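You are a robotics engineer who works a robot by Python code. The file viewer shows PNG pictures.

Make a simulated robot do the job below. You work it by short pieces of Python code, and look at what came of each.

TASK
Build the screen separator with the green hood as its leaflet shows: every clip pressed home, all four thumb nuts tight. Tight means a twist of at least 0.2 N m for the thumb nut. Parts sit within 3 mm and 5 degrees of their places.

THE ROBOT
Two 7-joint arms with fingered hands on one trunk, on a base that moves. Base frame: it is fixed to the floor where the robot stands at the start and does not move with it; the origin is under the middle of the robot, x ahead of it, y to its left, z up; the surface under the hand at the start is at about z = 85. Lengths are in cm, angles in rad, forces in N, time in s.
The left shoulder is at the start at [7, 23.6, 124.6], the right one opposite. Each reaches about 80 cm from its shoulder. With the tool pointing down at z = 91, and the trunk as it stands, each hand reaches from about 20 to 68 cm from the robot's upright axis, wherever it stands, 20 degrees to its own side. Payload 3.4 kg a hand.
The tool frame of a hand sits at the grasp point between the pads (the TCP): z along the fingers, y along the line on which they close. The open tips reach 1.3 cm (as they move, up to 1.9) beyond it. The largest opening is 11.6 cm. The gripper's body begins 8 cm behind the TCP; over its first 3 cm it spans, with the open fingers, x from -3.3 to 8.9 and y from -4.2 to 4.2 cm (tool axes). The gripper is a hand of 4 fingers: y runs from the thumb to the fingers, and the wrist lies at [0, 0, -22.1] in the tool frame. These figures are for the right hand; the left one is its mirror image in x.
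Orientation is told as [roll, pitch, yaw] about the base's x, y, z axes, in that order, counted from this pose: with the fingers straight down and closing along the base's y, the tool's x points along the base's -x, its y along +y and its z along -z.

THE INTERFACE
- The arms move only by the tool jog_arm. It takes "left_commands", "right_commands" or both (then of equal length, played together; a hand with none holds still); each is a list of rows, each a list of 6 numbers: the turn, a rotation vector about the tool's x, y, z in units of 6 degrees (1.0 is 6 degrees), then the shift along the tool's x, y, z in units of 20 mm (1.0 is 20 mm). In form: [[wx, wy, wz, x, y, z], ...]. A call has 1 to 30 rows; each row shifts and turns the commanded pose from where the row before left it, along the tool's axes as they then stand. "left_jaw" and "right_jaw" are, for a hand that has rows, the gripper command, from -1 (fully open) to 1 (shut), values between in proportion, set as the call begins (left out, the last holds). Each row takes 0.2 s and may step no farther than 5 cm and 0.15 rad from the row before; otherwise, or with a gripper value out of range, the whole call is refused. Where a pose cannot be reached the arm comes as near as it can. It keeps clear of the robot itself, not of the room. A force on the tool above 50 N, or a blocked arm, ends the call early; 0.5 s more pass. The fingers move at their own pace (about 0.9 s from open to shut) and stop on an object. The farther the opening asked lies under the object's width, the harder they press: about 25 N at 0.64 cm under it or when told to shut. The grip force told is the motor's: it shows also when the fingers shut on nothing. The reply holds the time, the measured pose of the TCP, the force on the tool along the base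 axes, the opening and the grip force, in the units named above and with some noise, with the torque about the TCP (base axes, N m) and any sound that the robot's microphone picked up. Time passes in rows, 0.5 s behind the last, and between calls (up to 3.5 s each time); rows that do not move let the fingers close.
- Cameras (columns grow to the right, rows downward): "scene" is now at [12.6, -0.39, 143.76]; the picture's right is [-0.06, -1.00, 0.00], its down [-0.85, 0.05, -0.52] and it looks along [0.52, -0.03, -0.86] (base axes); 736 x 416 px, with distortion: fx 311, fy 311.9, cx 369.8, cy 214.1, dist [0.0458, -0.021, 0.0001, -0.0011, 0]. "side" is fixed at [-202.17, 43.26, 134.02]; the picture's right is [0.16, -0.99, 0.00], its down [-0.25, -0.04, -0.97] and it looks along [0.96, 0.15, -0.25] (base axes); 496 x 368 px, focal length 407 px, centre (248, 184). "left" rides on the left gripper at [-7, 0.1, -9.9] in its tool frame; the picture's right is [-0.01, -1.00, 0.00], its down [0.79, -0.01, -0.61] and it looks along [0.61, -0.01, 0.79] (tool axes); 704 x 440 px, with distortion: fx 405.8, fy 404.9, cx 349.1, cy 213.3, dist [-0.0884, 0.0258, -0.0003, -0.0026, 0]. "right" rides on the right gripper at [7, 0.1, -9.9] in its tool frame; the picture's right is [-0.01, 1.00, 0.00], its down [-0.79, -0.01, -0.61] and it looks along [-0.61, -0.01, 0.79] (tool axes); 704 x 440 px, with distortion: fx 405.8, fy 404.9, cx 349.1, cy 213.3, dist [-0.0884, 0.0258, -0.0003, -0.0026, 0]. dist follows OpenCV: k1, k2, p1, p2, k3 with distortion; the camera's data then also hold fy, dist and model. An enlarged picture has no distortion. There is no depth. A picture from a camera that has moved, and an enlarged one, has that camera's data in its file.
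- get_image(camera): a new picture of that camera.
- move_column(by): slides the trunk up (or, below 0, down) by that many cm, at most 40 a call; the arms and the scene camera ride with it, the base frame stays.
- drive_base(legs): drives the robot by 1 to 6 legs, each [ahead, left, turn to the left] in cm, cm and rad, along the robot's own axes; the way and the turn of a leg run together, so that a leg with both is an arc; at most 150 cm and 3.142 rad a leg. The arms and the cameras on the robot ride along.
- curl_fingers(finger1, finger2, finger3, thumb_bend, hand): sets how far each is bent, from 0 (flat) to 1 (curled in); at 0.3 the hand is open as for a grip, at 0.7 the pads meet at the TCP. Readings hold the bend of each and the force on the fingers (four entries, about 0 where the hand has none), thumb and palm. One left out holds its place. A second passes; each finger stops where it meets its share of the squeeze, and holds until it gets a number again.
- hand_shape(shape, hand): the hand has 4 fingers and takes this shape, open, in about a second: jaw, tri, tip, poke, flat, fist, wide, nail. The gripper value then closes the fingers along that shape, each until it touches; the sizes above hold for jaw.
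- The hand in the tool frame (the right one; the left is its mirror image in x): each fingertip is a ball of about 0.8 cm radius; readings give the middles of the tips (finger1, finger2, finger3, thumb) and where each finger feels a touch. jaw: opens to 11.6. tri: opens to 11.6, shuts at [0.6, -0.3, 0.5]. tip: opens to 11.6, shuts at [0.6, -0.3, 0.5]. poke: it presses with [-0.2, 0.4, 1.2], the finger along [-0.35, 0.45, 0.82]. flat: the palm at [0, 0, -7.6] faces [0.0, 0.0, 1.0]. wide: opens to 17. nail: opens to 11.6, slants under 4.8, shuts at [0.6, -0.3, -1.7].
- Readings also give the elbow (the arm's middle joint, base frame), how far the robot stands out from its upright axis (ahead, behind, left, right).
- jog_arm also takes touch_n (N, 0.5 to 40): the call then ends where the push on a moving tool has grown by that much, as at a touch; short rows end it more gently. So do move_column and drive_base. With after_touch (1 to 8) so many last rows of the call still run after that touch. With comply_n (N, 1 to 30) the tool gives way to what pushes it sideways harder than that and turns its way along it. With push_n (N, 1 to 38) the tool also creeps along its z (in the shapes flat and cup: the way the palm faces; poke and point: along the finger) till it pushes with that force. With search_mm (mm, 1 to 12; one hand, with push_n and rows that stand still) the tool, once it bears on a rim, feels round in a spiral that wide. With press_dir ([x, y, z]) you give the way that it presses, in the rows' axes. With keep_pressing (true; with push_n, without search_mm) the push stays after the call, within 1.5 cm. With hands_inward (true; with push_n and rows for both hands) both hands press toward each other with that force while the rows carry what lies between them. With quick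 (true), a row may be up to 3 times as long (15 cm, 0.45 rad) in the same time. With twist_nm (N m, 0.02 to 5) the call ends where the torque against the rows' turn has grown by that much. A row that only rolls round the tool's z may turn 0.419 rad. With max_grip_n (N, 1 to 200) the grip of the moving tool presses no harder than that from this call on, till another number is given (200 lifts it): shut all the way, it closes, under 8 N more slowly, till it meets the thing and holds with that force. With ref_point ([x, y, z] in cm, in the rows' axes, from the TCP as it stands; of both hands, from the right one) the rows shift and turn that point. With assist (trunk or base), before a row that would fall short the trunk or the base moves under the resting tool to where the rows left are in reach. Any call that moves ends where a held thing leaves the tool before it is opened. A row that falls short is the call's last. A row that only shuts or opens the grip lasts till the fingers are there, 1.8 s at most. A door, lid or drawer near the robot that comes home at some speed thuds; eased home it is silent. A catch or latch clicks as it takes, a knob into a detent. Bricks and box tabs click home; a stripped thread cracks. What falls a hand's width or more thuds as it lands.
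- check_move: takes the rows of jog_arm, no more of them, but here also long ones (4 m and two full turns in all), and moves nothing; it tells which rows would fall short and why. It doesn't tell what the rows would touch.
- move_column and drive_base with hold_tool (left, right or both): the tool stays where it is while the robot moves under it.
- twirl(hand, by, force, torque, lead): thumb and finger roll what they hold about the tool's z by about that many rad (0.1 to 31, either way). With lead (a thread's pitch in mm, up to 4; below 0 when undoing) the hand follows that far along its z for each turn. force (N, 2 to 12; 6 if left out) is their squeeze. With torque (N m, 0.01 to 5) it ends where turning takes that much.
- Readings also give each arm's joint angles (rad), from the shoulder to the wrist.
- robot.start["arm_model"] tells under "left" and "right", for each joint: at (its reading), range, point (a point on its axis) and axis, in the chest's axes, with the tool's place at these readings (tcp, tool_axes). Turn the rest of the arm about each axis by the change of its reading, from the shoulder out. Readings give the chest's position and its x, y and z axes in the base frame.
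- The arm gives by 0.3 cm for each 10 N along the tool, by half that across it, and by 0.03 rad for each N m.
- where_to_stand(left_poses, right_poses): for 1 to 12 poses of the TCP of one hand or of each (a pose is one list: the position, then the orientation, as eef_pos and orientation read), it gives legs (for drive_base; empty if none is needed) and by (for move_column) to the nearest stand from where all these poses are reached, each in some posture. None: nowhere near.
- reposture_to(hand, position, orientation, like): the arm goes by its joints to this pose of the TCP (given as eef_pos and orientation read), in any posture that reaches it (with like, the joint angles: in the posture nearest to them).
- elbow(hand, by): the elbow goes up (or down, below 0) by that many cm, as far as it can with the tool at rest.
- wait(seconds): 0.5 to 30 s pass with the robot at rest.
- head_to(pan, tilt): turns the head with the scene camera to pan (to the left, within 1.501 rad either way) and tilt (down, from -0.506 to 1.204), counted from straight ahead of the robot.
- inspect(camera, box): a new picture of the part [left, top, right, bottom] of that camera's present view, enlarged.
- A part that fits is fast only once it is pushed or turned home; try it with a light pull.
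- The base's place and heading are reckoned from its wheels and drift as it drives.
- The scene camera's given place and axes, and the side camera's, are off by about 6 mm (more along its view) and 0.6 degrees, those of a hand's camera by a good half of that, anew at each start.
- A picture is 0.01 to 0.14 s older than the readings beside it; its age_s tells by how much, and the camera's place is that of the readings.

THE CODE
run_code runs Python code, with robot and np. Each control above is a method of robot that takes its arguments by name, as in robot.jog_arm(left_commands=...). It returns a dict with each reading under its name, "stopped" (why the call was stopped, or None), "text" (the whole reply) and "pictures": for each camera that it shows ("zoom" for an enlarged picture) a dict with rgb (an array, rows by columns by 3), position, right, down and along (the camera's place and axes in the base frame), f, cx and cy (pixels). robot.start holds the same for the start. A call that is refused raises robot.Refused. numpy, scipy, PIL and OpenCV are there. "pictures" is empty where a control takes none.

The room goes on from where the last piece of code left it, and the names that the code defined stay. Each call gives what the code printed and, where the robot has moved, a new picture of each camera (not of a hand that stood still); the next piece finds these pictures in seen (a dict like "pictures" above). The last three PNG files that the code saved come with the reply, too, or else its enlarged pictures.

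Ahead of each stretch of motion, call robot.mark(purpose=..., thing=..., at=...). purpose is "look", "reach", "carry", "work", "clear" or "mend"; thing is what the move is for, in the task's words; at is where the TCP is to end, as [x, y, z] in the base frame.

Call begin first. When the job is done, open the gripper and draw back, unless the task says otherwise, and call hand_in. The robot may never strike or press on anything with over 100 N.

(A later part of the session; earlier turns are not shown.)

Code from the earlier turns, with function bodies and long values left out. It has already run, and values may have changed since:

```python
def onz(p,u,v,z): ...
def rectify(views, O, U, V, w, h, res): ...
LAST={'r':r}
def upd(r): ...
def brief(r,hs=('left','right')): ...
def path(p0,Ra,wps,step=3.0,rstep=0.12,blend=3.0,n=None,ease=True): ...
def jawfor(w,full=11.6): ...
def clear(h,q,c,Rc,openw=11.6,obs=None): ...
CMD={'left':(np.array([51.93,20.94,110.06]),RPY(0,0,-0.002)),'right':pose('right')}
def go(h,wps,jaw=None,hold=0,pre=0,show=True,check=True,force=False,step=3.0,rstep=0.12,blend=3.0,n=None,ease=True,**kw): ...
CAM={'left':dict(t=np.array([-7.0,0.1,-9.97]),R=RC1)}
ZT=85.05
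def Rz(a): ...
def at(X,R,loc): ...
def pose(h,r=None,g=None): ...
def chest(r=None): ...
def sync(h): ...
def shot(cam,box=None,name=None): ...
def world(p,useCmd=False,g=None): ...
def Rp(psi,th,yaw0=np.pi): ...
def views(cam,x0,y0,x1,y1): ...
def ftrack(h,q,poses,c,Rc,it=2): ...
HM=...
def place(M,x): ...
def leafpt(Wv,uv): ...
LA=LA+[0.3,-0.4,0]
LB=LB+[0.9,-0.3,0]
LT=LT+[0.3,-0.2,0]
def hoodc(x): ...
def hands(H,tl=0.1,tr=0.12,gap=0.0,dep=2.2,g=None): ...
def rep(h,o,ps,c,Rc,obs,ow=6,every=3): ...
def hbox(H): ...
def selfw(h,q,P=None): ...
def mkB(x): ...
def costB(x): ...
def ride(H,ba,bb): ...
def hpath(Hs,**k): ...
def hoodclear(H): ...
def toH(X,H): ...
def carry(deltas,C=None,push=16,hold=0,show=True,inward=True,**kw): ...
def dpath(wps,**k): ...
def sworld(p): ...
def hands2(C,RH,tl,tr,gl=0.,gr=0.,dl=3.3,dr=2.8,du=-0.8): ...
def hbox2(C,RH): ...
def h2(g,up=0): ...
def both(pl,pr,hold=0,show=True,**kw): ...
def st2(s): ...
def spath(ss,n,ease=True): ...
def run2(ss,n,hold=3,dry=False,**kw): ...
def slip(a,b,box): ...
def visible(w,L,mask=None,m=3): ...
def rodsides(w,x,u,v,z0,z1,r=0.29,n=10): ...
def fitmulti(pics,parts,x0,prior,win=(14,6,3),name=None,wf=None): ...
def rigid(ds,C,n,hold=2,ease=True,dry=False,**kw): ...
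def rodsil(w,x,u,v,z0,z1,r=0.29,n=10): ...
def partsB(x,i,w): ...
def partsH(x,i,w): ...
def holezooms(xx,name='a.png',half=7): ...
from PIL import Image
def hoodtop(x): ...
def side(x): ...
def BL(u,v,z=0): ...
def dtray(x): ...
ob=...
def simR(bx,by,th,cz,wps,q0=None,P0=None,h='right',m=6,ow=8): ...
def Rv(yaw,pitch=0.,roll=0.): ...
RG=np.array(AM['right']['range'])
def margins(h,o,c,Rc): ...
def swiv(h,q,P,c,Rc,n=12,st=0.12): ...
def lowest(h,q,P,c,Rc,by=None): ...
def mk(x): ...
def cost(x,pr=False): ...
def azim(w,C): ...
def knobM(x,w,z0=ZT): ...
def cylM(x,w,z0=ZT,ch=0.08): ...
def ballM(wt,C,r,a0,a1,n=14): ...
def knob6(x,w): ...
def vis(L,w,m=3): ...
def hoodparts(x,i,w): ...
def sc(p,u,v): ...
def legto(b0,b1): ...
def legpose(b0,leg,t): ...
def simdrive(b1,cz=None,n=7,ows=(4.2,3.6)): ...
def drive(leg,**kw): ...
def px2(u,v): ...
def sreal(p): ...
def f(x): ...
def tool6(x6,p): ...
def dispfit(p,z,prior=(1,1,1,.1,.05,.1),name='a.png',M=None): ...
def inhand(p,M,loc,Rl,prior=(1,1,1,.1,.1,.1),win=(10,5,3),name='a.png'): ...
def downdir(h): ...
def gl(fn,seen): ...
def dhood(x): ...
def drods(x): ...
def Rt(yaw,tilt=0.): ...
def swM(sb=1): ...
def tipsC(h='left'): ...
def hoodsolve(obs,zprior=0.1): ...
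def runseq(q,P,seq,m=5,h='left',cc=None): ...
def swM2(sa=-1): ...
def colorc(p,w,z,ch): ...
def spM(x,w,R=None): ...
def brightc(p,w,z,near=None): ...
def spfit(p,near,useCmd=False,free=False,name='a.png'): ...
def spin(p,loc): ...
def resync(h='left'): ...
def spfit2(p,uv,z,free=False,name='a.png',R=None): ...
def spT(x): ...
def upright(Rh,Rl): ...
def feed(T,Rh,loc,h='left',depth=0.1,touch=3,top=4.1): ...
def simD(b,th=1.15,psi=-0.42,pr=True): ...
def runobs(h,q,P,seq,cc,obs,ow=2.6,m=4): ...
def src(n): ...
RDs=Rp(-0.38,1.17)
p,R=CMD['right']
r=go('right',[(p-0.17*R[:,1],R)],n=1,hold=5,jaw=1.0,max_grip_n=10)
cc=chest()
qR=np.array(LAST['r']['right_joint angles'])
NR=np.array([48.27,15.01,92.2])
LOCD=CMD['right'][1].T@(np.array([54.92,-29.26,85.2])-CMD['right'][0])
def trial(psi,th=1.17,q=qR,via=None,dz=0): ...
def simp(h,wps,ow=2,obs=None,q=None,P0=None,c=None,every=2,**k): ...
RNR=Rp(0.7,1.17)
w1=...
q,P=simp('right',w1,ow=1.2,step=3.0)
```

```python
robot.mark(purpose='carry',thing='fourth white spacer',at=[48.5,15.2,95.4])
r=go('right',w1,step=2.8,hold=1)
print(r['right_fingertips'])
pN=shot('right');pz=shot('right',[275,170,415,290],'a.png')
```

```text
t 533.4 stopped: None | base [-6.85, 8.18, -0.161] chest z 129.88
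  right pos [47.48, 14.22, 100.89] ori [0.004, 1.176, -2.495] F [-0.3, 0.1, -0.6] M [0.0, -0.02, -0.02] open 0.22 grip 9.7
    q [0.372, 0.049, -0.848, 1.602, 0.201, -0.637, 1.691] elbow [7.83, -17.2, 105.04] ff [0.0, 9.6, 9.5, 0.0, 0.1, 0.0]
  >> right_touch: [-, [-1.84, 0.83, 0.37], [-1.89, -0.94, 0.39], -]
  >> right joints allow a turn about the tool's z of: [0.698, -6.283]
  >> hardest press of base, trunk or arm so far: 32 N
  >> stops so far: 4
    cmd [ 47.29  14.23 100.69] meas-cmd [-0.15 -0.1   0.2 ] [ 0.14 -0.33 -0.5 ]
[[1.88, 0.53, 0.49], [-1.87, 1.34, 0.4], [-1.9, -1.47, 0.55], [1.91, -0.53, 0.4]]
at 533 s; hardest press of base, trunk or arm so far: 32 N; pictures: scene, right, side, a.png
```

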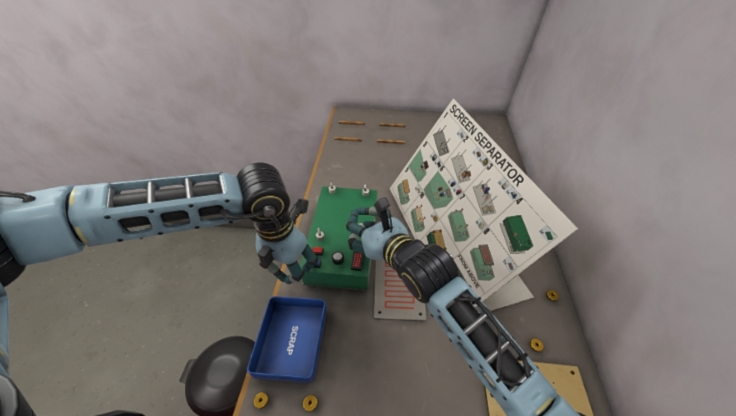

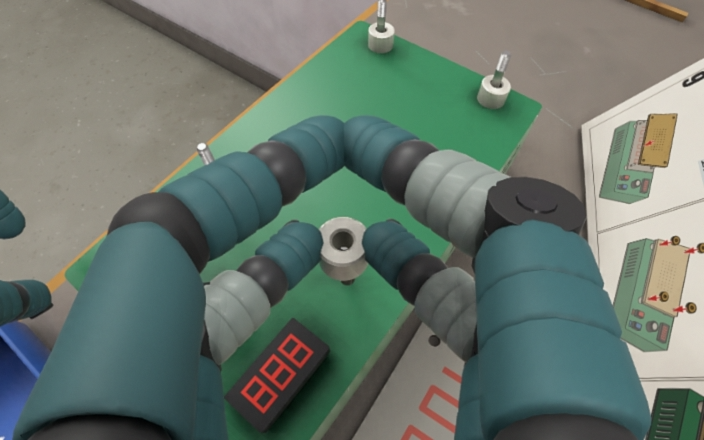

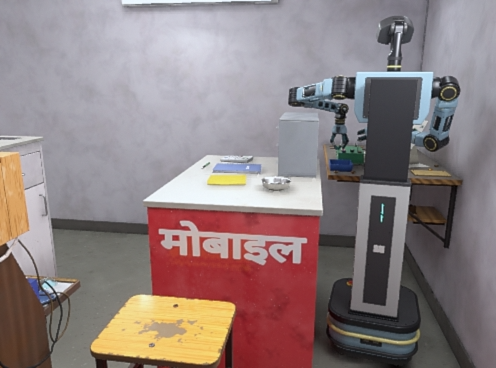

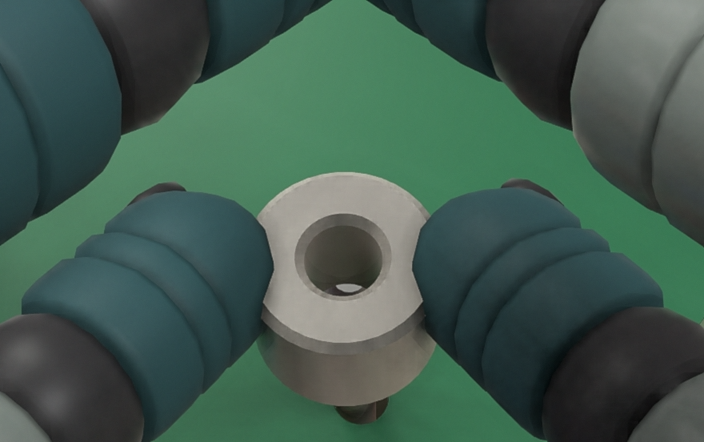

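```python
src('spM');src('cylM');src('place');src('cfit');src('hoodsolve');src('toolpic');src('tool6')
wz=world(pz,useCmd=True);w=world(pN,useCmd=True)
print('foot',onz(wz,362,407,92.0),onz(wz,362,407,92.2))
print('top part',onz(wz,348,288,95.75))
for nm,uv in(('FL',(381.5,3)),('FR',(503.5,57)),('NL',(201.5,146.5))): print(nm,onz(w,*uv,95.75))
x=spfit2(pz,(343,257),CMD['right'][0][2]+ (CMD['right'][1]@LOCD)[2],free=True,name='a.png');print(x)
```

```text
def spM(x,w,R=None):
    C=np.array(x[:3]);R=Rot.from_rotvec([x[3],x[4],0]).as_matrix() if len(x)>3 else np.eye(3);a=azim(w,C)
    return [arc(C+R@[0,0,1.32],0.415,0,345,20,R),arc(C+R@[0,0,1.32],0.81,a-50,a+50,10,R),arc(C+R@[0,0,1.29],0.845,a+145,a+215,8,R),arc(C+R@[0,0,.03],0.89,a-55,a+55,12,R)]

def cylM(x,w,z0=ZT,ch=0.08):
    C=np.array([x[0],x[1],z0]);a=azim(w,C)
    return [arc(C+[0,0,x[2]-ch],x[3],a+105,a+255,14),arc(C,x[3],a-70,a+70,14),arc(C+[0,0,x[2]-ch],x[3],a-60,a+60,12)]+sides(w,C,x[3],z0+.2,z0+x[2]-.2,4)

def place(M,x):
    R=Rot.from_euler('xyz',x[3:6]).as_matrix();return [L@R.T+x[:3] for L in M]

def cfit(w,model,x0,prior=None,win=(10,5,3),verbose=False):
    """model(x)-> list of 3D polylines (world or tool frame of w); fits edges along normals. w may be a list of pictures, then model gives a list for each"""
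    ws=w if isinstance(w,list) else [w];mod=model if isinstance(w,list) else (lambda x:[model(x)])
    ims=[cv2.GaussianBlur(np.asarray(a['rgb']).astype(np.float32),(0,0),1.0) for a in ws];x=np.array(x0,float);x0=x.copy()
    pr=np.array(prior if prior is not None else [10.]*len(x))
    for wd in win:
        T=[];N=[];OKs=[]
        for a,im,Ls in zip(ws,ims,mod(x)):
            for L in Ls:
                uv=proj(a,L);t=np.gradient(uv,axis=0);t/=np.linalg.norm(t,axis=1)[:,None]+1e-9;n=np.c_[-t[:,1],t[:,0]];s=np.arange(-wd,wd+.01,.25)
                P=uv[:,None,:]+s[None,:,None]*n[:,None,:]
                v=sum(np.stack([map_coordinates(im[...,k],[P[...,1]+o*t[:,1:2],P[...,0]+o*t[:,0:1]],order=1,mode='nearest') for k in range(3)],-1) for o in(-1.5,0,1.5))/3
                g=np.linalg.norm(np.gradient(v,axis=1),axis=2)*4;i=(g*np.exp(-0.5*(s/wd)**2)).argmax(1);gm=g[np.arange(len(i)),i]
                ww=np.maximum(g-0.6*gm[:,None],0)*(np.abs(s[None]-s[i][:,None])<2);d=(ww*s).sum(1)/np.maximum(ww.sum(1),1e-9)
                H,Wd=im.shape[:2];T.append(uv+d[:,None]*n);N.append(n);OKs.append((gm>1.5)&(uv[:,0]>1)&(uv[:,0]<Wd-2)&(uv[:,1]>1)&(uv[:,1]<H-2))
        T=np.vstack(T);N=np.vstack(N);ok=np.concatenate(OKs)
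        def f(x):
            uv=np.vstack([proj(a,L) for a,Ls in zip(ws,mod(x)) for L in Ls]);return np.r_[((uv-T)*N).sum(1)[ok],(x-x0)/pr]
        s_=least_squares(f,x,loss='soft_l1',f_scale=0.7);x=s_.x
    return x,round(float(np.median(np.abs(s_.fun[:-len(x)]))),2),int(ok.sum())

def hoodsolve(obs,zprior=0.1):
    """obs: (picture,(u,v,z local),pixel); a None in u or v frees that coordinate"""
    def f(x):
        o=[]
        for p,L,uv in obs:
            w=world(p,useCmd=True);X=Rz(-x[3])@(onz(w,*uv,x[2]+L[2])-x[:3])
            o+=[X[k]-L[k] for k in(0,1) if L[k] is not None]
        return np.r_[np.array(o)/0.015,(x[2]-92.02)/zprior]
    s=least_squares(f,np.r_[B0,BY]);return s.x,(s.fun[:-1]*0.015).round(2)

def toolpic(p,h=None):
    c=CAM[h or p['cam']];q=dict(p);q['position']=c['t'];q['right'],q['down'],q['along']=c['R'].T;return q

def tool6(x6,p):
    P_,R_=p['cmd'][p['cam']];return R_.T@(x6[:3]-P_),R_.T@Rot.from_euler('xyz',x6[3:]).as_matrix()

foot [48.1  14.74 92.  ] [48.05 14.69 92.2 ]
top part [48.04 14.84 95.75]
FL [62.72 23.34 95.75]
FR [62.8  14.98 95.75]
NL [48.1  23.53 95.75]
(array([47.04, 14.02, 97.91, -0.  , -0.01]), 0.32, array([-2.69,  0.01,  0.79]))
at 533 s; hardest press of base, trunk or arm so far: 32 N; pictures: a.png
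```

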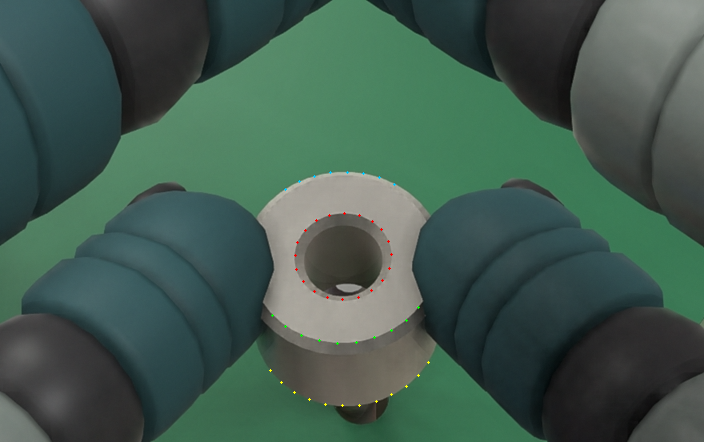

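```python
a=shot('right',[340,0,420,60],'a.png');b=shot('right',[470,40,560,120],'b.png');c=shot('right',[170,125,240,175],'c.png')
print([np.round(m[[0,-1]],2).tolist() for m in HM])
```

```text
[[[0.36, 4.4, 0.0], [0.34, 4.28, 0.0]], [[0.36, -4.4, 0.0], [0.34, -4.52, 0.0]], [[-8.8, -6.8, 0.0], [-8.8, 6.8, 0.0]], [[-8.0, 7.5, 0.0], [2.0, 7.5, 0.0]], [[-8.0, -7.5, 0.0], [2.0, -7.5, 0.0]], [[-7.27, -5.71, 0.0], [-3.52, -5.71, 0.0]], [[-7.27, -3.86, 0.0], [-3.52, -3.86, 0.0]], [[-7.42, -5.56, 0.0], [-7.42, -4.01, 0.0]], [[-3.37, -5.56, 0.0], [-3.37, -4.01, 0.0]], [[-7.52, 3.19, 0.0], [-6.47, 3.19, 0.0]], [[-7.52, 5.24, 0.0], [-6.47, 5.24, 0.0]], [[-7.67, 3.34, 0.0], [-7.67, 5.09, 0.0]], [[-6.32, 3.34, 0.0], [-6.32, 5.09, 0.0]], [[-4.32, 3.19, 0.0], [-3.27, 3.19, 0.0]], [[-4.32, 5.24, 0.0], [-3.27, 5.24, 0.0]], [[-4.47, 3.34, 0.0], [-4.47, 5.09, 0.0]], [[-3.12, 3.34, 0.0], [-3.12, 5.09, 0.0]]]
at 533 s; hardest press of base, trunk or arm so far: 32 N; pictures: a.png, b.png, c.png
```

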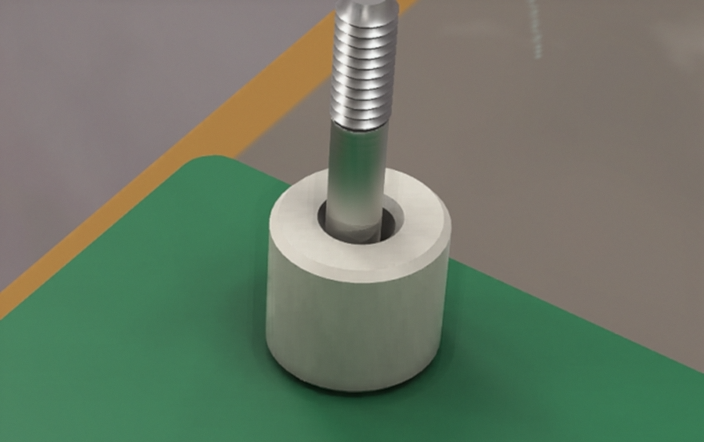

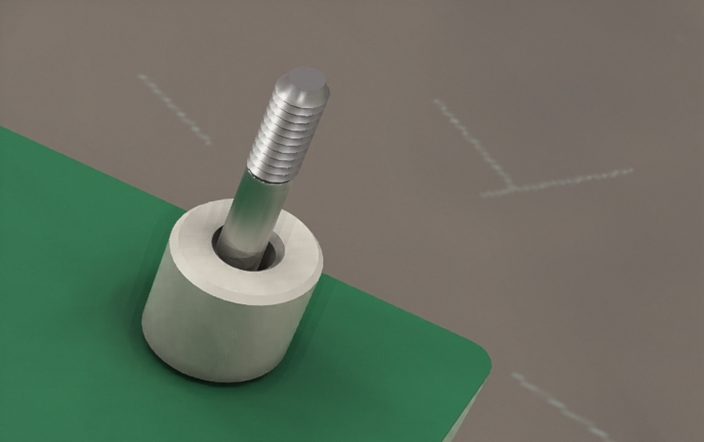

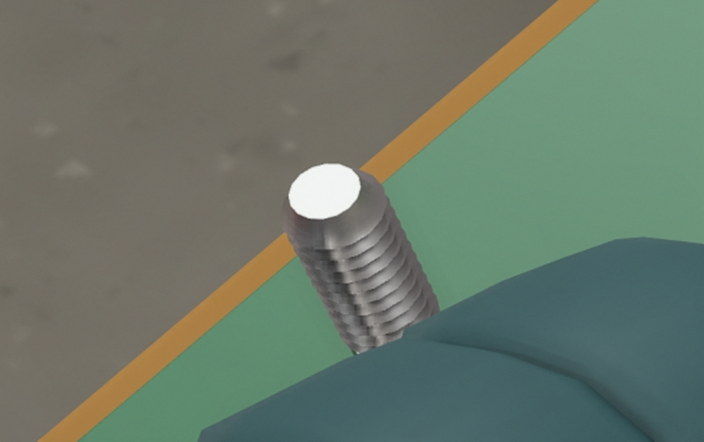

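```python
obsH=[(b,(15.4,-4.4,3.72),(306,77)),(c,(0,4.4,3.72),(324.5,191)),(pz,(0,-4.4,0),(362,401)),(a,(15.4,4.4,3.72),(367,-8)),(b,(None,-7.5,0),(470,400)),(a,(None,7.5,0),(60,265))]
for zp in(0.1,1.0):
    x,e=hoodsolve(obsH,zp);print(x,e,'NR',x[:3]+Rz(x[3])@[0,-4.4,0])
for z in (95.0,95.4,95.75,96.1):
    A=onz(world(b,useCmd=True),306,77,z);Bq=onz(world(c,useCmd=True),324.5,191,z);C_=onz(world(a,useCmd=True),367,-8,z);print(z,A,Bq,C_,np.linalg.norm(A-Bq),np.hypot(15.4,8.8))
print(CAM['right'])
```

```text
[48.21 19.31 91.75  0.01] [ 0.01  0.04  0.03  0.06 -0.01 -0.06 -0.03 -0.02  0.   -0.02] NR [48.25 14.91 91.75]
[48.22 19.31 91.75  0.01] [ 0.01  0.04  0.03  0.06 -0.01 -0.06 -0.03 -0.02  0.   -0.02] NR [48.26 14.91 91.75]
95.0 [64.31 15.24 95.  ] [48.37 24.19 95.  ] [64.18 24.25 95.  ] 18.275538684387527 17.73696704625681
95.4 [63.76 15.11 95.4 ] [48.23 23.84 95.4 ] [63.64 23.9  95.4 ] 17.81160957090104 17.73696704625681
95.75 [63.28 15.   95.75] [48.11 23.53 95.75] [63.16 23.59 95.75] 17.40567159660037 17.73696704625681
96.1 [62.8 14.9 96.1] [47.98 23.22 96.1 ] [62.68 23.28 96.1 ] 16.9997336222997 17.73696704625681
{'t': array([ 6.95,  0.28, -9.4 ]), 'R': array([[-0.01, -0.8 , -0.61],
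       [ 1.  , -0.01, -0.01],
       [ 0.  , -0.61,  0.8 ]])}
at 533 s; hardest press of base, trunk or arm so far: 32 N; pictures: none, as the robot has not moved
```

```python
LOCD=np.array([-2.69,0.01,0.79]);TN=np.array([48.22,14.89,91.75])
Pc,Rc_=CMD['right'];pm,Rm=pose('right');TNm=pm+Rm@(Rc_.T@(TN+[0,0,3.72]-Pc));print(TNm)
RNR=Rp(0.7,1.17)
r=go('right',[at(TN+[0,0,4.15],RNR,LOCD)],n=5,hold=1)
pm,Rm=pose('right');print('spacer meas',pm+Rm@LOCD,'rod top',TNm)
pz=shot('right',[275,170,415,310],'a.png');pN=shot('right')
```

```text
[48.1  14.8  95.68]
t 534.8 stopped: None | base [-6.85, 8.18, -0.161] chest z 129.87
  right pos [48.9, 15.25, 98.8] ori [0.004, 1.174, -2.448] F [-0.4, -0.1, 0.1] M [0.03, 0.01, 0.01] open 0.22 grip 10.1
    q [0.454, 0.047, -0.902, 1.457, 0.3, -0.532, 1.656] elbow [9.6, -17.41, 105.91] ff [0.0, 9.5, 9.9, 0.1, 0.0, 0.1]
  >> right_touch: [-, [-1.93, 0.77, 0.39], [-1.88, -0.86, 0.5], -]
  >> right joints allow a turn about the tool's z of: [0.698, -6.283]
  >> hardest press of base, trunk or arm so far: 32 N
  >> stops so far: 4
    cmd [48.46 15.11 98.69] meas-cmd [0.09 0.07 0.11] [ 0.08 -0.23 -0.1 ]
spacer meas [48.32 14.96 96.01] rod top [48.1  14.8  95.68]
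at 535 s; hardest press of base, trunk or arm so far: 32 N; pictures: scene, right, side, a.png
```

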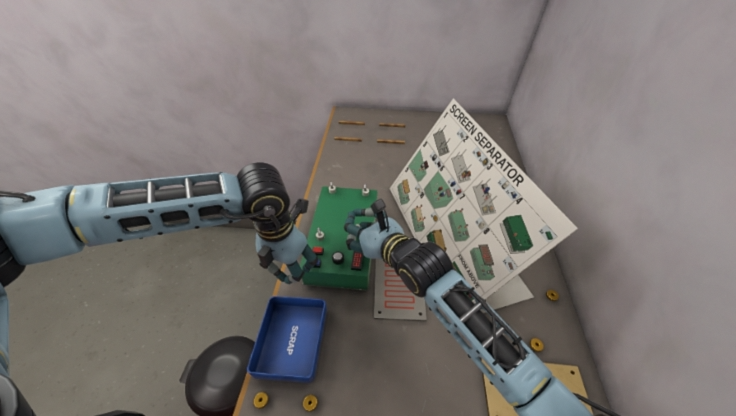

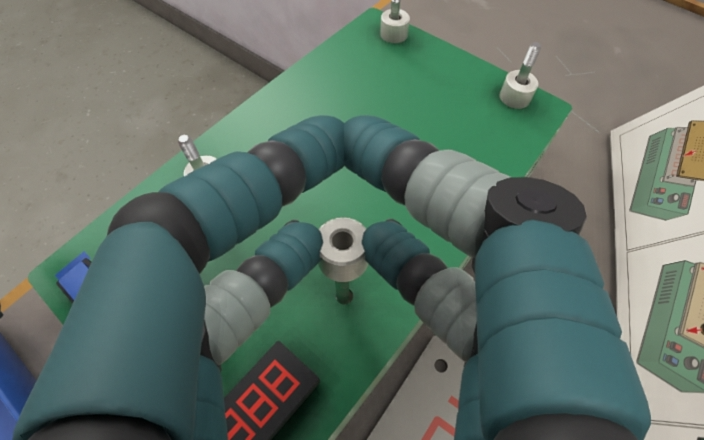

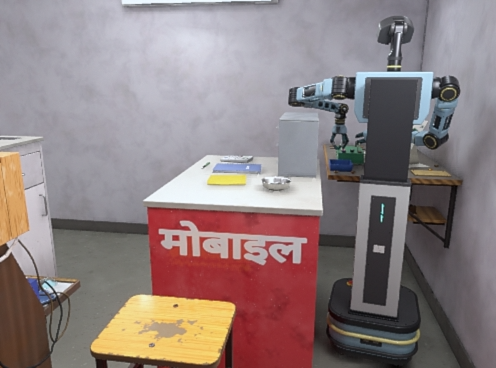

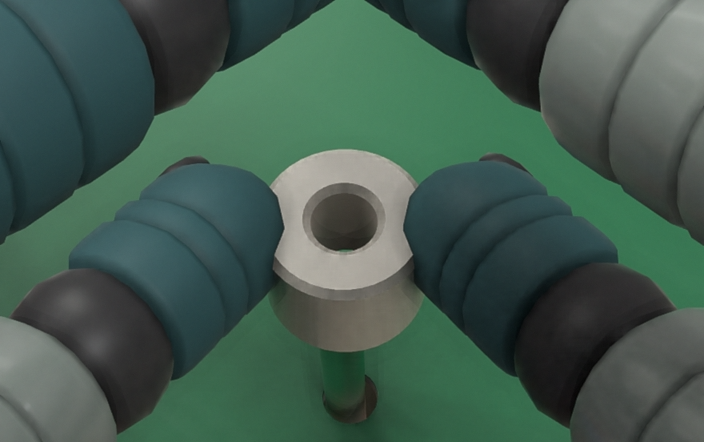

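```python
b=shot('right',[495,30,575,110],'b.png');c=shot('right',[155,115,225,165],'c.png')
wz=world(pz,useCmd=True)
for z in(91.75,91.9): print('hole',onz(wz,349,399,z),'rod',onz(wz,344,396,z))
```

```text
hole [48.11 14.87 91.75] rod [48.1  14.95 91.75]
hole [48.07 14.84 91.9 ] rod [48.06 14.92 91.9 ]
at 535 s; hardest press of base, trunk or arm so far: 32 N; pictures: b.png, c.png
```

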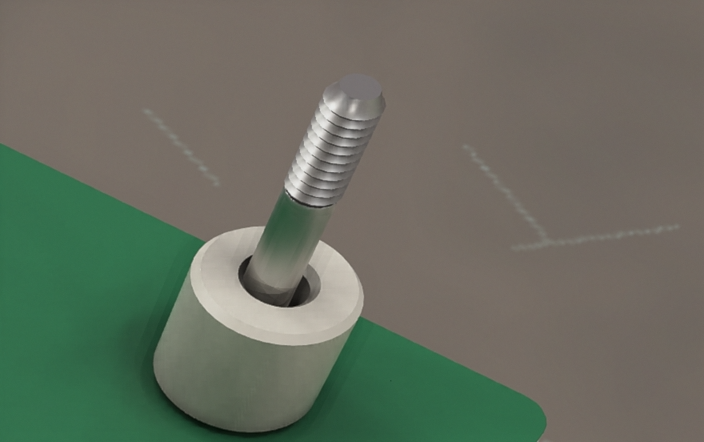

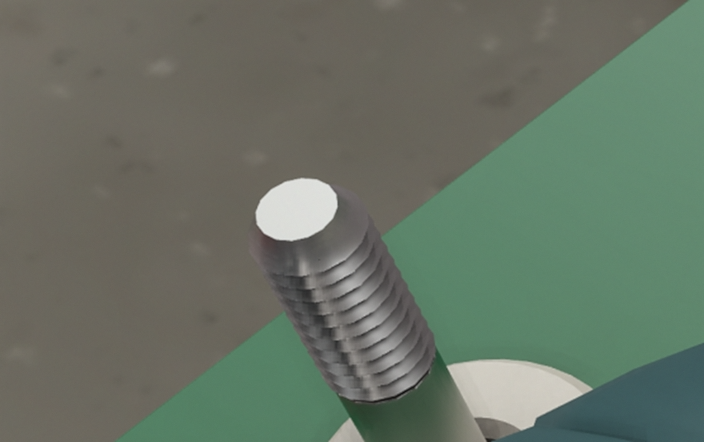

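```python
x,e=hoodsolve([(b,(15.4,-4.4,3.72),(357,86)),(c,(0,4.4,3.72),(296.5,209.5)),(pz,(0,-4.4,0),(344,397))],1.0);print(x,e,'NR',x[:3]+Rz(x[3])@[0,-4.4,0])
TN=np.array([48.08,14.9,91.85])
r=go('right',[at(TN+[0,0,3.75],RNR,LOCD),at(TN+[0,0,3.0],RNR,LOCD),at(TN+[0,0,0.15],RNR,LOCD)],n=13,ease=False,blend=0.01,touch_n=3)
pm,Rm=pose('right');print('spacer meas',pm+Rm@LOCD)
pz=shot('right',[275,170,415,310],'a.png')
```

```text
[48.07 19.33 91.89  0.  ] [-0.    0.02  0.03 -0.   -0.03 -0.02] NR [48.08 14.93 91.89]
t 538.4 stopped: stopped in row 13 (right hand): the force on the tool changed by as much as was asked; the commanded pose now lies on the row's line, as far along as the tool got | base [-6.85, 8.18, -0.161] chest z 129.86
  right pos [48.73, 15.2, 95.15] ori [0.007, 1.171, -2.446] F [0.7, -1.1, 1.6] M [-0.01, 0.02, 0.0] open 0.23 grip 10.2
    q [0.429, 0.03, -0.916, 1.349, 0.298, -0.424, 1.628] elbow [8.87, -16.61, 105.76] ff [0.1, 10.2, 9.5, 0.0, 0.0, 0.0]
  >> right_touch: [-, [-1.9, 0.84, 0.37], [-1.88, -0.89, 0.43], -]
  >> right joints allow a turn about the tool's z of: [0.698, -6.283]
  >> hardest press of base, trunk or arm so far: 32 N
  >> stops so far: 4
  >> stopped in row 13 (right hand): the force on the tool changed by as much as was asked; the commanded pose now lies on the row's line, as far along as the tool got
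spacer meas [48.15 14.9  92.36]
at 538 s; hardest press of base, trunk or arm so far: 32 N; pictures: scene, right, side, a.png
```

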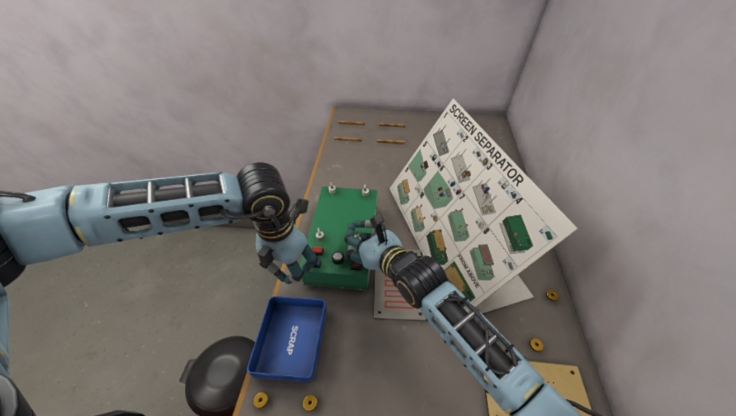

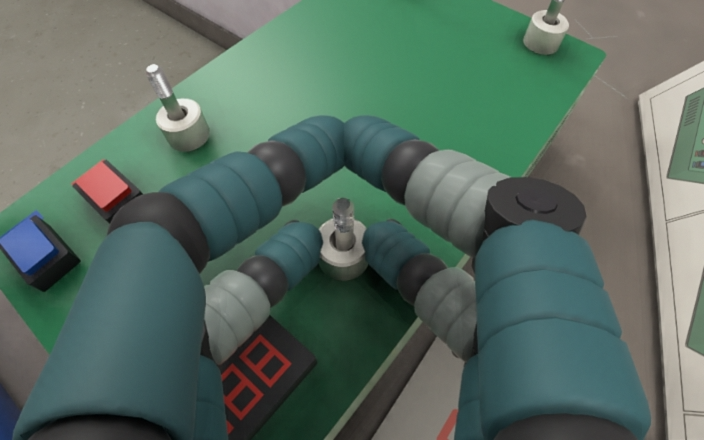

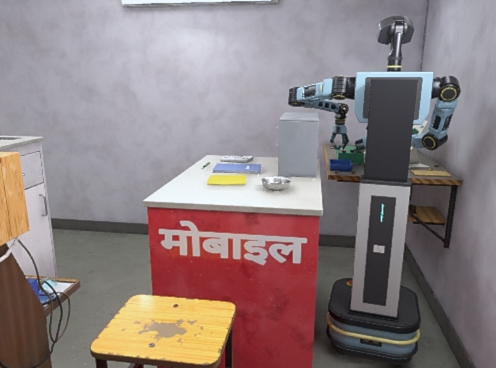

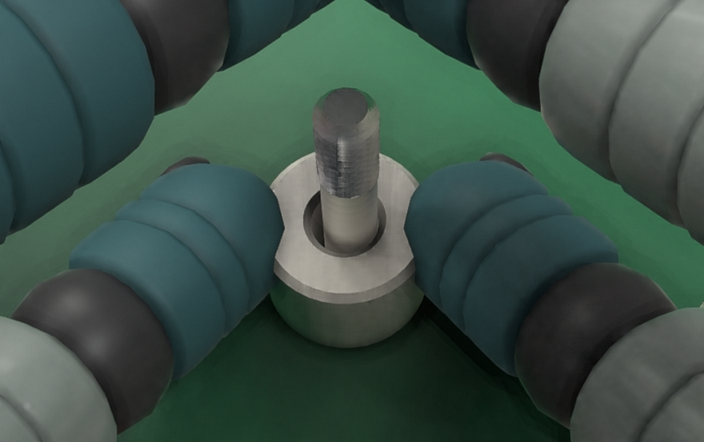

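```python
robot.mark(purpose='clear',thing='fourth white spacer',at=[29,-17,97])
r=go('right',[],hold=3,jaw=jawfor(2.9))
pz=shot('right',[275,170,415,310],'a.png')
```

```text
t 539.8 stopped: None | base [-6.85, 8.19, -0.161] chest z 129.86
  right pos [48.7, 15.31, 95.03] ori [0.006, 1.171, -2.445] F [-0.4, 0.4, 0.7] M [-0.03, -0.01, -0.05] open 3.0 grip 0.0
    q [0.426, 0.031, -0.916, 1.353, 0.297, -0.424, 1.628] elbow [8.72, -16.96, 105.91] ff [0.1, 0.0, 0.1, 0.0, 0.1, 0.0]
  >> left_mean force: [0.0, 0.08, 0.02]
  >> right_mean force: [0.12, -0.44, 0.61]
  >> right joints allow a turn about the tool's z of: [0.698, -6.283]
  >> hardest press of base, trunk or arm so far: 32 N
  >> stops so far: 4
    cmd [48.3  15.11 95.19] meas-cmd [ 0.05  0.12 -0.16] [-0.62  0.02  0.13]
at 540 s; hardest press of base, trunk or arm so far: 32 N; pictures: scene, right, side, a.png
```

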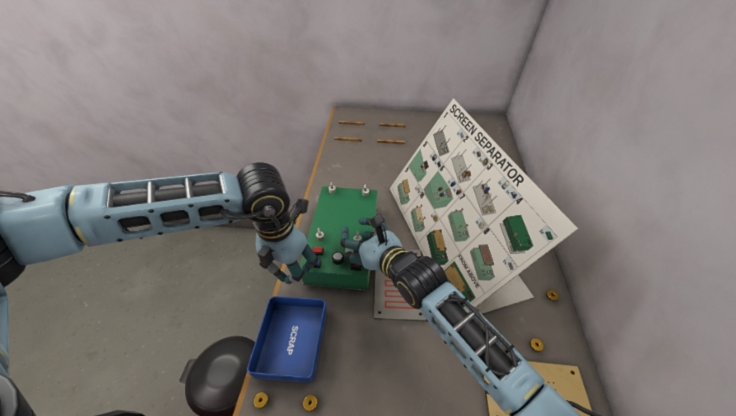

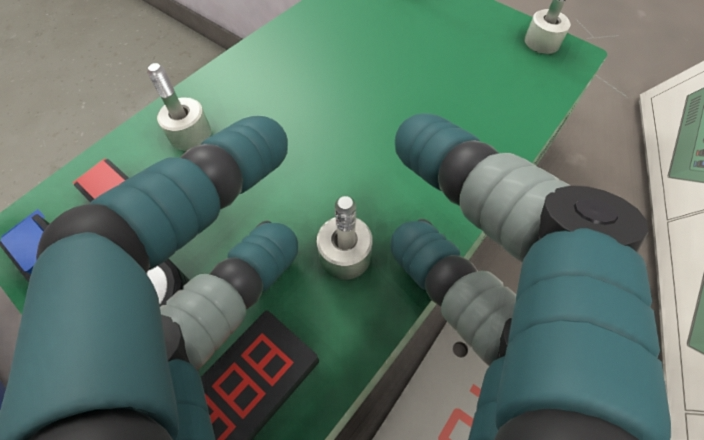

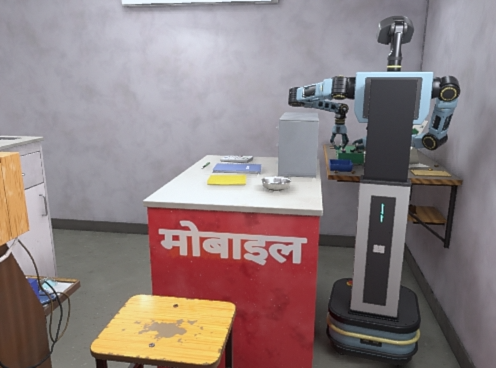

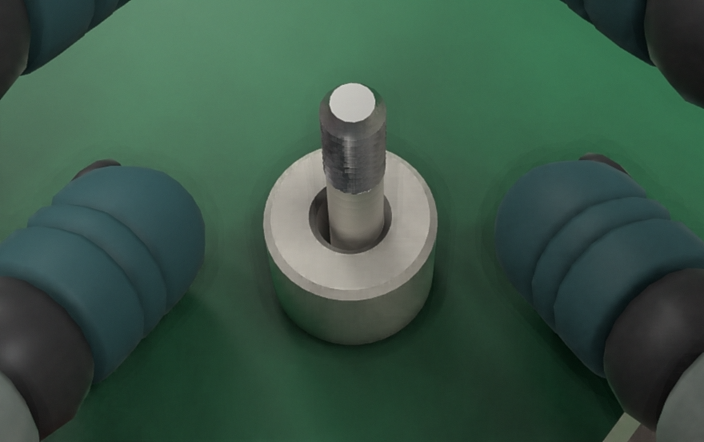

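```python
qL=np.array(LAST['r']['left_joint angles']);c0,Rc0=chest();print(qL,RG)
def raised(dz): return (c0+[0,0,dz],Rc0)
for dz in(0,8,12):
  for yw in(0.05,np.pi+0.05):
    print('dz',dz,'yaw',yw)
    P0=(CMD['left'][0]+[0,0,dz],CMD['left'][1])
    seq=[(np.array([35,14,98.]),Rv(yw/2)),(np.array([36,4.6,90.]),Rv(yw)),(np.array([36,4.6,86.6]),Rv(yw)),(np.array([22,4.6,86.6]),Rv(yw)),(np.array([9.3,4.6,86.]),Rv(yw)),(np.array([20,8,97.]),Rv(yw)),(np.array([51.3,19.3,98.]),Rv(yw-0.05)),(np.array([51.3,19.3,94.]),Rv(yw-0.05))]
    runobs('left',qL,P0,seq,raised(dz),{k:ob[k] for k in('box','counter','leaf','hood','tray')},ow=11.6)
```

```text
[ 1.19  1.13 -1.53  2.   -1.85  1.37 -0.82] [[-1.15  2.97]
 [-0.4   2.57]
 [-2.57  2.57]
 [ 0.03  2.51]
 [-2.86  2.86]
 [-2.01  2.01]
 [-3.    3.  ]]
dz 0 yaw 0.05
    0 [ 1.23  0.74 -1.5   1.96 -1.87  1.52 -0.18] [ 26.  43. 123.] [18.4 12.4 38.3] lim 0.49 j6 1.41 hood:3.6tip
    1 [ 1.13  0.36 -1.58  1.55 -1.99  1.4  -0.14] [ 28.  33. 118.] [17.2  8.4 35.5] lim 0.52 j6 1.4 leaf:4.9tip hood:1.2j2 tray:4.2tip
    2 [ 1.08  0.33 -1.61  1.47 -2.02  1.33 -0.16] [ 27.  33. 117.] [16.7  7.8 34.8] lim 0.62 j6 1.33 leaf:3.3tip hood:1.2j2
    3 [ 0.99  0.38 -1.73  1.91 -2.21  1.42  0.25] [ 26.  34. 115.] [11.4  7.9 33.9] lim 0.58 j6 1.35 leaf:4.7tip hood:4.6knu
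    4 [ 0.84  0.27 -1.88  2.09 -2.43  1.54  0.59] [ 23.  32. 111.] [ 2.   5.7 30.5] lim 0.43 j6 1.45 
    5 [ 1.1   0.52 -1.58  2.26 -2.05  1.64  0.36] [ 27.  38. 118.] [ 2.2  6.9 32.3] lim 0.25 j6 1.57 
    6 [ 1.29  0.58 -1.43  1.24 -1.78  1.48 -0.77] [ 28.  39. 124.] [14.5 11.1 37.5] lim 0.38 j6 1.48 hood:4.5tip
    7 [ 1.23  0.55 -1.46  1.17 -1.81  1.4  -0.79] [ 28.  38. 122.] [23.1 10.6 37.6] lim 0.55 j6 1.4 hood:0.7tip
dz 0 yaw 3.191592653589793
    0 [ 1.15  0.73 -1.41  1.96 -1.91  1.57  1.38] [ 26.  43. 121.] [18.1 12.2 37.8] lim 0.44 j6 1.41 hood:3.0tip
    1 [ 0.94  0.34 -1.35  1.55 -2.16  1.55  2.92] [ 26.  33. 115.] [15.6  7.4 33.4] lim 0.08 j6 1.55 leaf:4.9tip hood:-0.8tip tray:4.9tip
    2 [ 0.9   0.32 -1.38  1.47 -2.2   1.47  2.9 ] [ 25.  33. 114.] [15.1  6.9 32.6] lim 0.09 j6 1.47 leaf:3.3tip hood:1.2j2
    3 [ 0.75  0.39 -1.51  1.91 -2.37  1.57  3.26] [ 22.  35. 111.] [10.   7.  30.9] lim -0.26 j6 1.49 leaf:4.7tip hood:4.6knu
    4 [ 0.6   0.32 -1.7   2.09 -2.59  1.68  3.55] [ 19.  34. 107.] [ 2.   5.2 27.1] lim -0.55 j6 1.6 
    5 [ 0.81  0.5  -1.35  2.26 -2.2   1.84  3.38] [ 23.  38. 113.] [ 2.2  6.2 28.8] lim -0.51 j6 1.72 
    6 [ 1.13  0.54 -1.15  1.23 -1.99  1.61  2.33] [ 27.  38. 120.] [13.2 10.4 35.1] lim -0.13 j6 1.61 hood:4.5tip
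    7 [ 1.07  0.51 -1.18  1.17 -2.02  1.52  2.31] [ 27.  38. 119.] [22.3 10.  36.5] lim 0.42 j6 1.52 hood:0.7tip
dz 8 yaw 0.05
    0 [ 1.1   0.69 -1.58  1.82 -2.01  1.37 -0.21] [ 26.  42. 127.] [17.9 11.6 37.2] lim 0.54 j6 1.36 
    1 [ 1.    0.28 -1.63  1.33 -2.08  1.25 -0.21] [ 26.  31. 123.] [15.8  6.8 33.3] lim 0.66 j6 1.25 leaf:4.9tip hood:1.2j2 tray:4.2tip
    2 [ 0.95  0.23 -1.65  1.2  -2.1   1.18 -0.26] [ 25.  30. 122.] [15.3  5.9 32.1] lim 0.63 j6 1.18 leaf:3.3tip hood:1.2j2
    3 [ 0.84  0.32 -1.78  1.67 -2.33  1.27  0.17] [ 23.  33. 120.] [11.2  6.3 31.3] lim 0.53 j6 1.2 leaf:4.7tip hood:4.6knu
    4 [ 0.69  0.26 -1.92  1.84 -2.57  1.38  0.48] [ 20.  32. 116.] [ 7.1  4.7 27.7] lim 0.29 j6 1.3 
    5 [ 0.96  0.51 -1.7   2.11 -2.25  1.5   0.29] [ 25.  38. 123.] [ 6.9  6.  29.8] lim 0.36 j6 1.42 
    6 [ 1.19  0.5  -1.51  1.08 -1.81  1.31 -0.82] [ 28.  37. 129.] [13.9 10.1 36.3] lim 0.53 j6 1.31 hood:4.5tip
    7 [ 1.13  0.44 -1.53  0.95 -1.82  1.23 -0.87] [ 28.  35. 127.] [22.1  9.2 36.2] lim 0.72 j6 1.23 hood:0.7tip
dz 8 yaw 3.191592653589793
    0 [ 1.    0.69 -1.47  1.82 -2.06  1.43  1.33] [ 25.  42. 126.] [17.5 11.4 36.4] lim 0.54 j6 1.37 hood:4.7tip
    1 [ 0.78  0.26 -1.32  1.33 -2.32  1.41  2.81] [ 23.  31. 119.] [14.   5.5 30.3] lim 0.19 j6 1.41 leaf:4.9tip hood:-0.8tip tray:4.9tip
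    2 [ 0.75  0.21 -1.34  1.2  -2.34  1.32  2.77] [ 22.  30. 118.] [13.8  4.7 29.3] lim 0.2 j6 1.32 leaf:3.3tip hood:1.2j2
    3 [ 0.57  0.34 -1.47  1.67 -2.53  1.43  3.13] [ 19.  34. 115.] [ 9.6  5.1 27.2] lim -0.13 j6 1.35 leaf:4.7tip hood:4.6knu
    4 [ 0.4   0.32 -1.64  1.84 -2.76  1.5   3.39] [ 14.  34. 113.] [ 6.9  4.8 23.4] lim -0.38 j6 1.44 
    5 [ 0.61  0.5  -1.38  2.11 -2.44  1.7   3.24] [ 20.  38. 117.] [ 5.9  5.7 25.3] lim -0.35 j6 1.55 
    6 [ 1.    0.46 -1.14  1.07 -2.08  1.46  2.26] [ 27.  36. 125.] [11.9  9.2 32.6] lim -0.02 j6 1.46 hood:4.5tip
    7 [ 0.96  0.4  -1.16  0.95 -2.1   1.36  2.21] [ 26.  35. 124.] [20.9  8.4 34.6] lim 0.57 j6 1.36 hood:0.7tip
dz 12 yaw 0.05
    0 [ 1.04  0.65 -1.61  1.73 -2.06  1.29 -0.23] [ 25.  41. 130.] [17.7 11.1 36.4] lim 0.56 j6 1.29 
    1 [ 0.93  0.22 -1.64  1.18 -2.11  1.17 -0.27] [ 25.  30. 125.] [15.2  5.7 31.8] lim 0.62 j6 1.17 leaf:4.9tip hood:1.2j2 tray:4.2tip
    2 [ 0.88  0.14 -1.65  1.02 -2.11  1.09 -0.33] [ 24.  28. 124.] [14.8  4.5 30.3] lim 0.55 j6 1.09 leaf:3.3tip hood:1.2j2
    3 [ 0.78  0.28 -1.79  1.52 -2.37  1.18  0.13] [ 22.  32. 122.] [11.   5.1 29.7] lim 0.49 j6 1.11 leaf:4.7tip hood:4.6knu
    4 [ 0.62  0.23 -1.92  1.68 -2.61  1.28  0.43] [ 19.  31. 119.] [ 7.7  4.  26.2] lim 0.25 j6 1.21 
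    5 [ 0.9   0.49 -1.74  2.01 -2.32  1.42  0.26] [ 24.  37. 126.] [ 8.1  5.4 28.4] lim 0.31 j6 1.32 
    6 [ 1.14  0.44 -1.54  0.95 -1.81  1.22 -0.87] [ 28.  35. 131.] [13.7  9.2 35.5] lim 0.63 j6 1.22 hood:4.5tip
    7 [ 1.08  0.34 -1.55  0.76 -1.8   1.14 -0.95] [ 27.  33. 129.] [21.3  8.  34.9] lim 0.73 j6 1.14 hood:0.7tip
dz 12 yaw 3.191592653589793
    0 [ 0.93  0.65 -1.49  1.73 -2.12  1.36  1.3 ] [ 24.  41. 128.] [17.2 10.8 35.5] lim 0.56 j6 1.35 hood:4.7tip
    1 [ 0.72  0.19 -1.3   1.18 -2.38  1.32  2.75] [ 22.  30. 122.] [13.6  4.3 28.7] lim 0.26 j6 1.32 leaf:4.9tip hood:-0.8tip tray:4.9tip
    2 [ 0.69  0.13 -1.32  1.02 -2.39  1.22  2.7 ] [ 21.  28. 121.] [13.6  3.3 27.5] lim 0.27 j6 1.22 leaf:3.3tip hood:1.2j2
    3 [ 0.5   0.29 -1.45  1.52 -2.6   1.33  3.07] [ 17.  33. 118.] [ 9.6  3.8 25.3] lim -0.06 j6 1.25 leaf:4.7tip hood:4.6knu
    4 [ 0.32  0.29 -1.6   1.68 -2.83  1.39  3.32] [ 12.  34. 116.] [ 7.8  4.4 21.5] lim -0.32 j6 1.35 
    5 [ 0.53  0.49 -1.38  2.01 -2.53  1.62  3.17] [ 18.  38. 120.] [ 7.1  5.3 23.5] lim -0.28 j6 1.46 
    6 [ 0.95  0.4  -1.14  0.95 -2.12  1.37  2.21] [ 26.  35. 128.] [11.8  8.3 31.2] lim 0.03 j6 1.37 hood:4.5tip
    7 [ 0.93  0.31 -1.15  0.76 -2.13  1.26  2.13] [ 26.  32. 127.] [20.2  7.2 33.4] lim 0.66 j6 1.26 hood:0.7tip
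at 540 s; hardest press of base, trunk or arm so far: 32 N; pictures: none, as the robot has not moved
```

```python
p,R=CMD['right']
w2=[(p+[-1.6,-1.35,2.2],R),(np.array([39,4.5,99.5]),Rp(0.38,1.13)),(np.array([30,-7,96.5]),Rp(0.08,0.95)),(np.array([26,-18,91.]),Rp(-0.2,0.7))]
q,P=simp('right',w2,ow=3.0,step=3.0,every=1)
```

```text
0 [47.4 14.4 96.3] [ 0.41  0.07 -0.91  1.43  0.31 -0.46  1.64] el [  8. -18. 105.] [ 9.5  1.3 22.1] lim 0.47 hood:1.6tip rods:1.4tip knob:1.6j2
1 [45.7 12.5 97.5] [ 0.31  0.11 -0.85  1.59  0.21 -0.55  1.68] el [  6. -19. 104.] [ 8.1  1.8 20.5] lim 0.51 hood:2.8tip rods:3.3tip knob:3.2tip
2 [43.9 10.4 98.2] [ 0.2   0.13 -0.8   1.74  0.1  -0.62  1.73] el [  3. -19. 103.] [ 6.9  2.2 18.5] lim 0.53 hood:3.4tip
3 [42.   8.2 98.7] [ 0.09  0.14 -0.75  1.86 -0.02 -0.69  1.77] el [ -0. -19. 103.] [ 6.   2.5 16.5] lim 0.54 hood:4.3tip
4 [40.2  5.9 99.1] [-0.02  0.15 -0.71  1.98 -0.12 -0.74  1.81] el [ -3. -19. 103.] [ 5.6  2.7 14.7] lim 0.54 
5 [38.4  3.7 99.1] [-0.11  0.17 -0.68  2.07 -0.2  -0.79  1.85] el [ -6. -19. 103.] [ 4.2  3.  13.4] lim 0.44 
6 [36.6  1.4 98.7] [-0.2   0.19 -0.65  2.15 -0.25 -0.82  1.88] el [ -8. -19. 103.] [ 3.3  3.4 12.6] lim 0.37 
7 [34.8 -0.9 98.1] [-0.28  0.21 -0.62  2.21 -0.29 -0.85  1.91] el [-10. -20. 103.] [ 2.8  3.8 12.3] lim 0.3 
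8 [33.  -3.1 97.5] [-0.36  0.23 -0.59  2.27 -0.33 -0.88  1.94] el [-12. -20. 104.] [ 2.7  4.2 12.2] lim 0.24 
9 [31.3 -5.4 96.9] [-0.44  0.25 -0.55  2.33 -0.36 -0.9   1.97] el [-14. -20. 105.] [ 1.7  4.6 12.3] lim 0.19 
10 [29.9 -7.8 96. ] [-0.5   0.27 -0.5   2.36 -0.36 -0.92  1.99] el [-16. -21. 105.] [ 1.2  4.9 12.7] lim 0.15 
11 [ 28.8 -10.2  94.9] [-0.54  0.28 -0.44  2.38 -0.34 -0.96  2.02] el [-16. -21. 106.] [ 1.3  5.2 13.1] lim 0.14 
12 [ 27.9 -12.7  93.6] [-0.57  0.29 -0.38  2.38 -0.31 -1.    2.04] el [-17. -21. 106.] [ 1.9  5.4 13.5] lim 0.13 
13 [ 27.  -15.2  92.4] [-0.58  0.3  -0.32  2.38 -0.26 -1.04  2.05] el [-17. -22. 106.] [ 2.7  5.6 13.8] lim 0.14 bench:4.2tip gold:4.2tip
14 [ 26.3 -17.1  91.4] [-0.59  0.3  -0.27  2.37 -0.23 -1.07  2.06] el [-18. -22. 107.] [ 3.5  5.8 14.1] lim 0.14 bench:3.3tip gold:3.4tip table:4.0tip
15 [ 26. -18.  91.] [-0.6   0.31 -0.25  2.36 -0.21 -1.08  2.07] el [-18. -22. 107.] [ 3.9  5.8 14.2] lim 0.15 bench:2.9tip gold:3.0tip table:3.6tip
at 540 s; hardest press of base, trunk or arm so far: 32 N; pictures: none, as the robot has not moved
```

```python
w2=[(p+[-1.6,-1.35,2.2],R),(np.array([39,4.5,99.2]),Rp(0.38,1.13)),(np.array([31.3,-6.5,96.]),Rp(0.08,0.95)),(np.array([27,-18,91.]),Rp(-0.2,0.7))]
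r=go('right',w2,step=3.2)
robot.mark(purpose='reach',thing='heater plate',at=[36.3,4.8,86.6])
r=upd(robot.move_column(by=8.4));brief(r)
for h in CMD: sync(h)
print(CMD['left'][0],CMD['right'][0])
```

```text
t 543.4 stopped: None | base [-6.85, 8.18, -0.161] chest z 129.85
  right pos [27.12, -17.79, 91.22] ori [0.001, 0.701, 2.937] F [-0.6, 0.3, -0.4] M [0.01, 0.01, -0.01] open 3.03 grip 0.0
    q [-0.564, 0.281, -0.251, 2.356, -0.208, -1.101, 2.042] elbow [-16.62, -21.05, 106.17] ff [0.0, 0.0, 0.0, 0.1, 0.0, 0.0]
  >> right joints allow a turn about the tool's z of: [0.873, -6.283]
  >> hardest press of base, trunk or arm so far: 32 N
  >> stops so far: 4
    cmd [ 27. -18.  91.] meas-cmd [ 0.05 -0.05  0.22] [-0.05 -0.05  0.18]
t 544.9 stopped: None | base [-6.85, 8.18, -0.161] chest z 138.32
  left pos [37.72, 27.24, 103.95] ori [-0.001, 0.004, -0.309] F [-1.0, -0.1, 0.1] M [0.01, 0.0, -0.01] open 3.02 grip 0.1
    q [1.196, 1.131, -1.534, 1.993, -1.845, 1.363, -0.827] elbow [20.57, 51.68, 133.33] ff [0.0, 0.1, 0.0, 0.0, 0.0, 0.0]
  right pos [27.04, -17.65, 99.71] ori [0.003, 0.701, 2.937] F [-0.3, 0.3, -0.7] M [0.0, 0.01, -0.01] open 3.03 grip 0.0
    q [-0.56, 0.283, -0.255, 2.351, -0.209, -1.103, 2.047] elbow [-16.72, -20.9, 114.56] ff [0.1, 0.0, 0.0, 0.1, 0.0, 0.0]
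  >> hardest press of base, trunk or arm so far: 32 N
  >> stops so far: 4
[ 37.17  27.04 104.05] [ 27.   -17.93  99.65]
at 545 s; hardest press of base, trunk or arm so far: 32 N; pictures: scene, right, left, side
```

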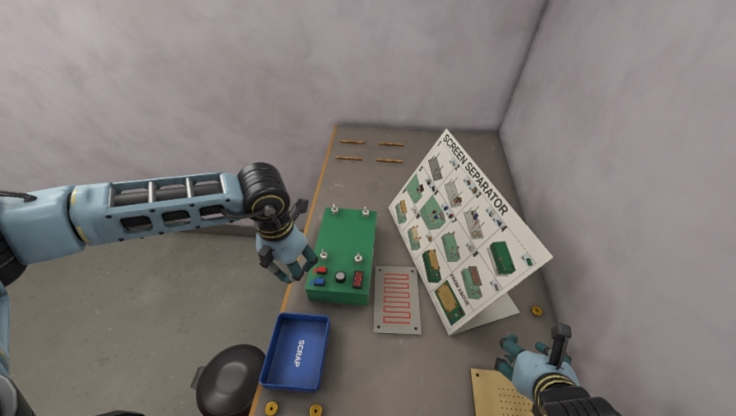

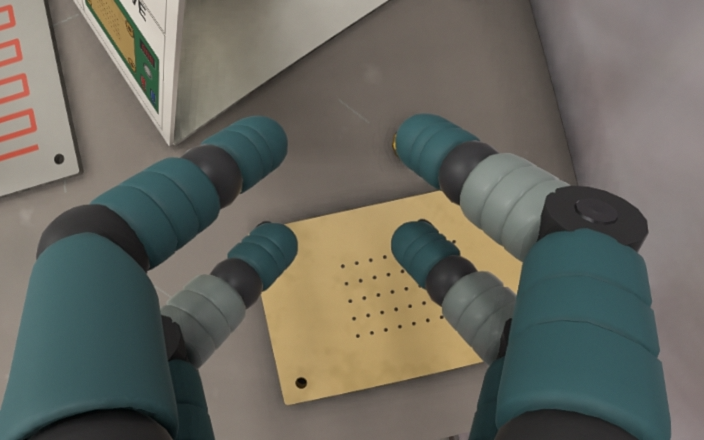

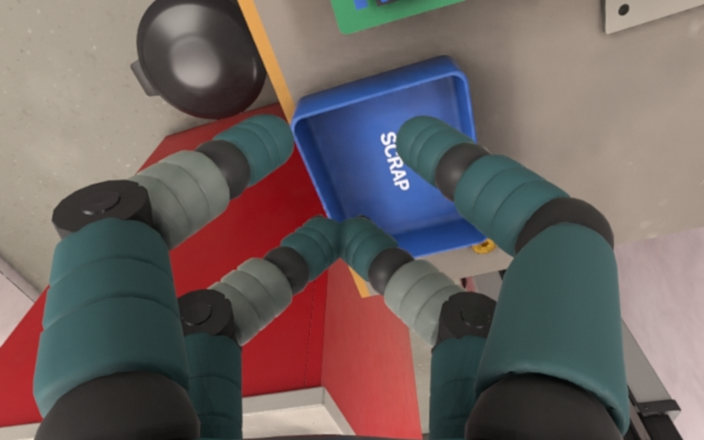

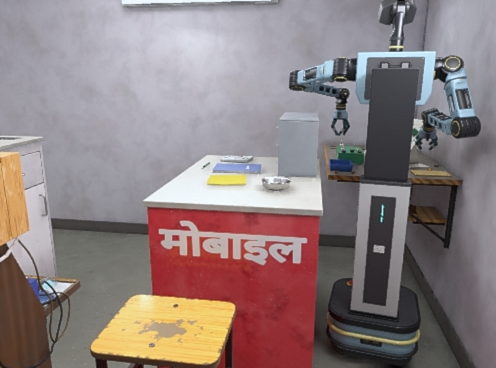

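```python
vs=views('scene',380,120,560,345)
W_=[sworld(v) for v in vs]
U=(LA-LB)/np.linalg.norm(LA-LB);Vv=(LT-LA);Vv=Vv-(Vv@U)*U;hh=np.linalg.norm(Vv);Vv/=hh
im=rectify(W_,LA+Vv*hh*0.72,-U,-Vv,42.1,hh*0.72,34)
Image.fromarray(im).save('a.png')
vs2=views('scene',295,200,430,345);W2=[sworld(v) for v in vs2]
im=rectify(W2,[54,13,ZT+0.4],[0,-1,0],[-1,0,0],17,23,36);Image.fromarray(im).save('b.png')
```

```text
at 545 s; hardest press of base, trunk or arm so far: 32 N; pictures: a.png, b.png
```

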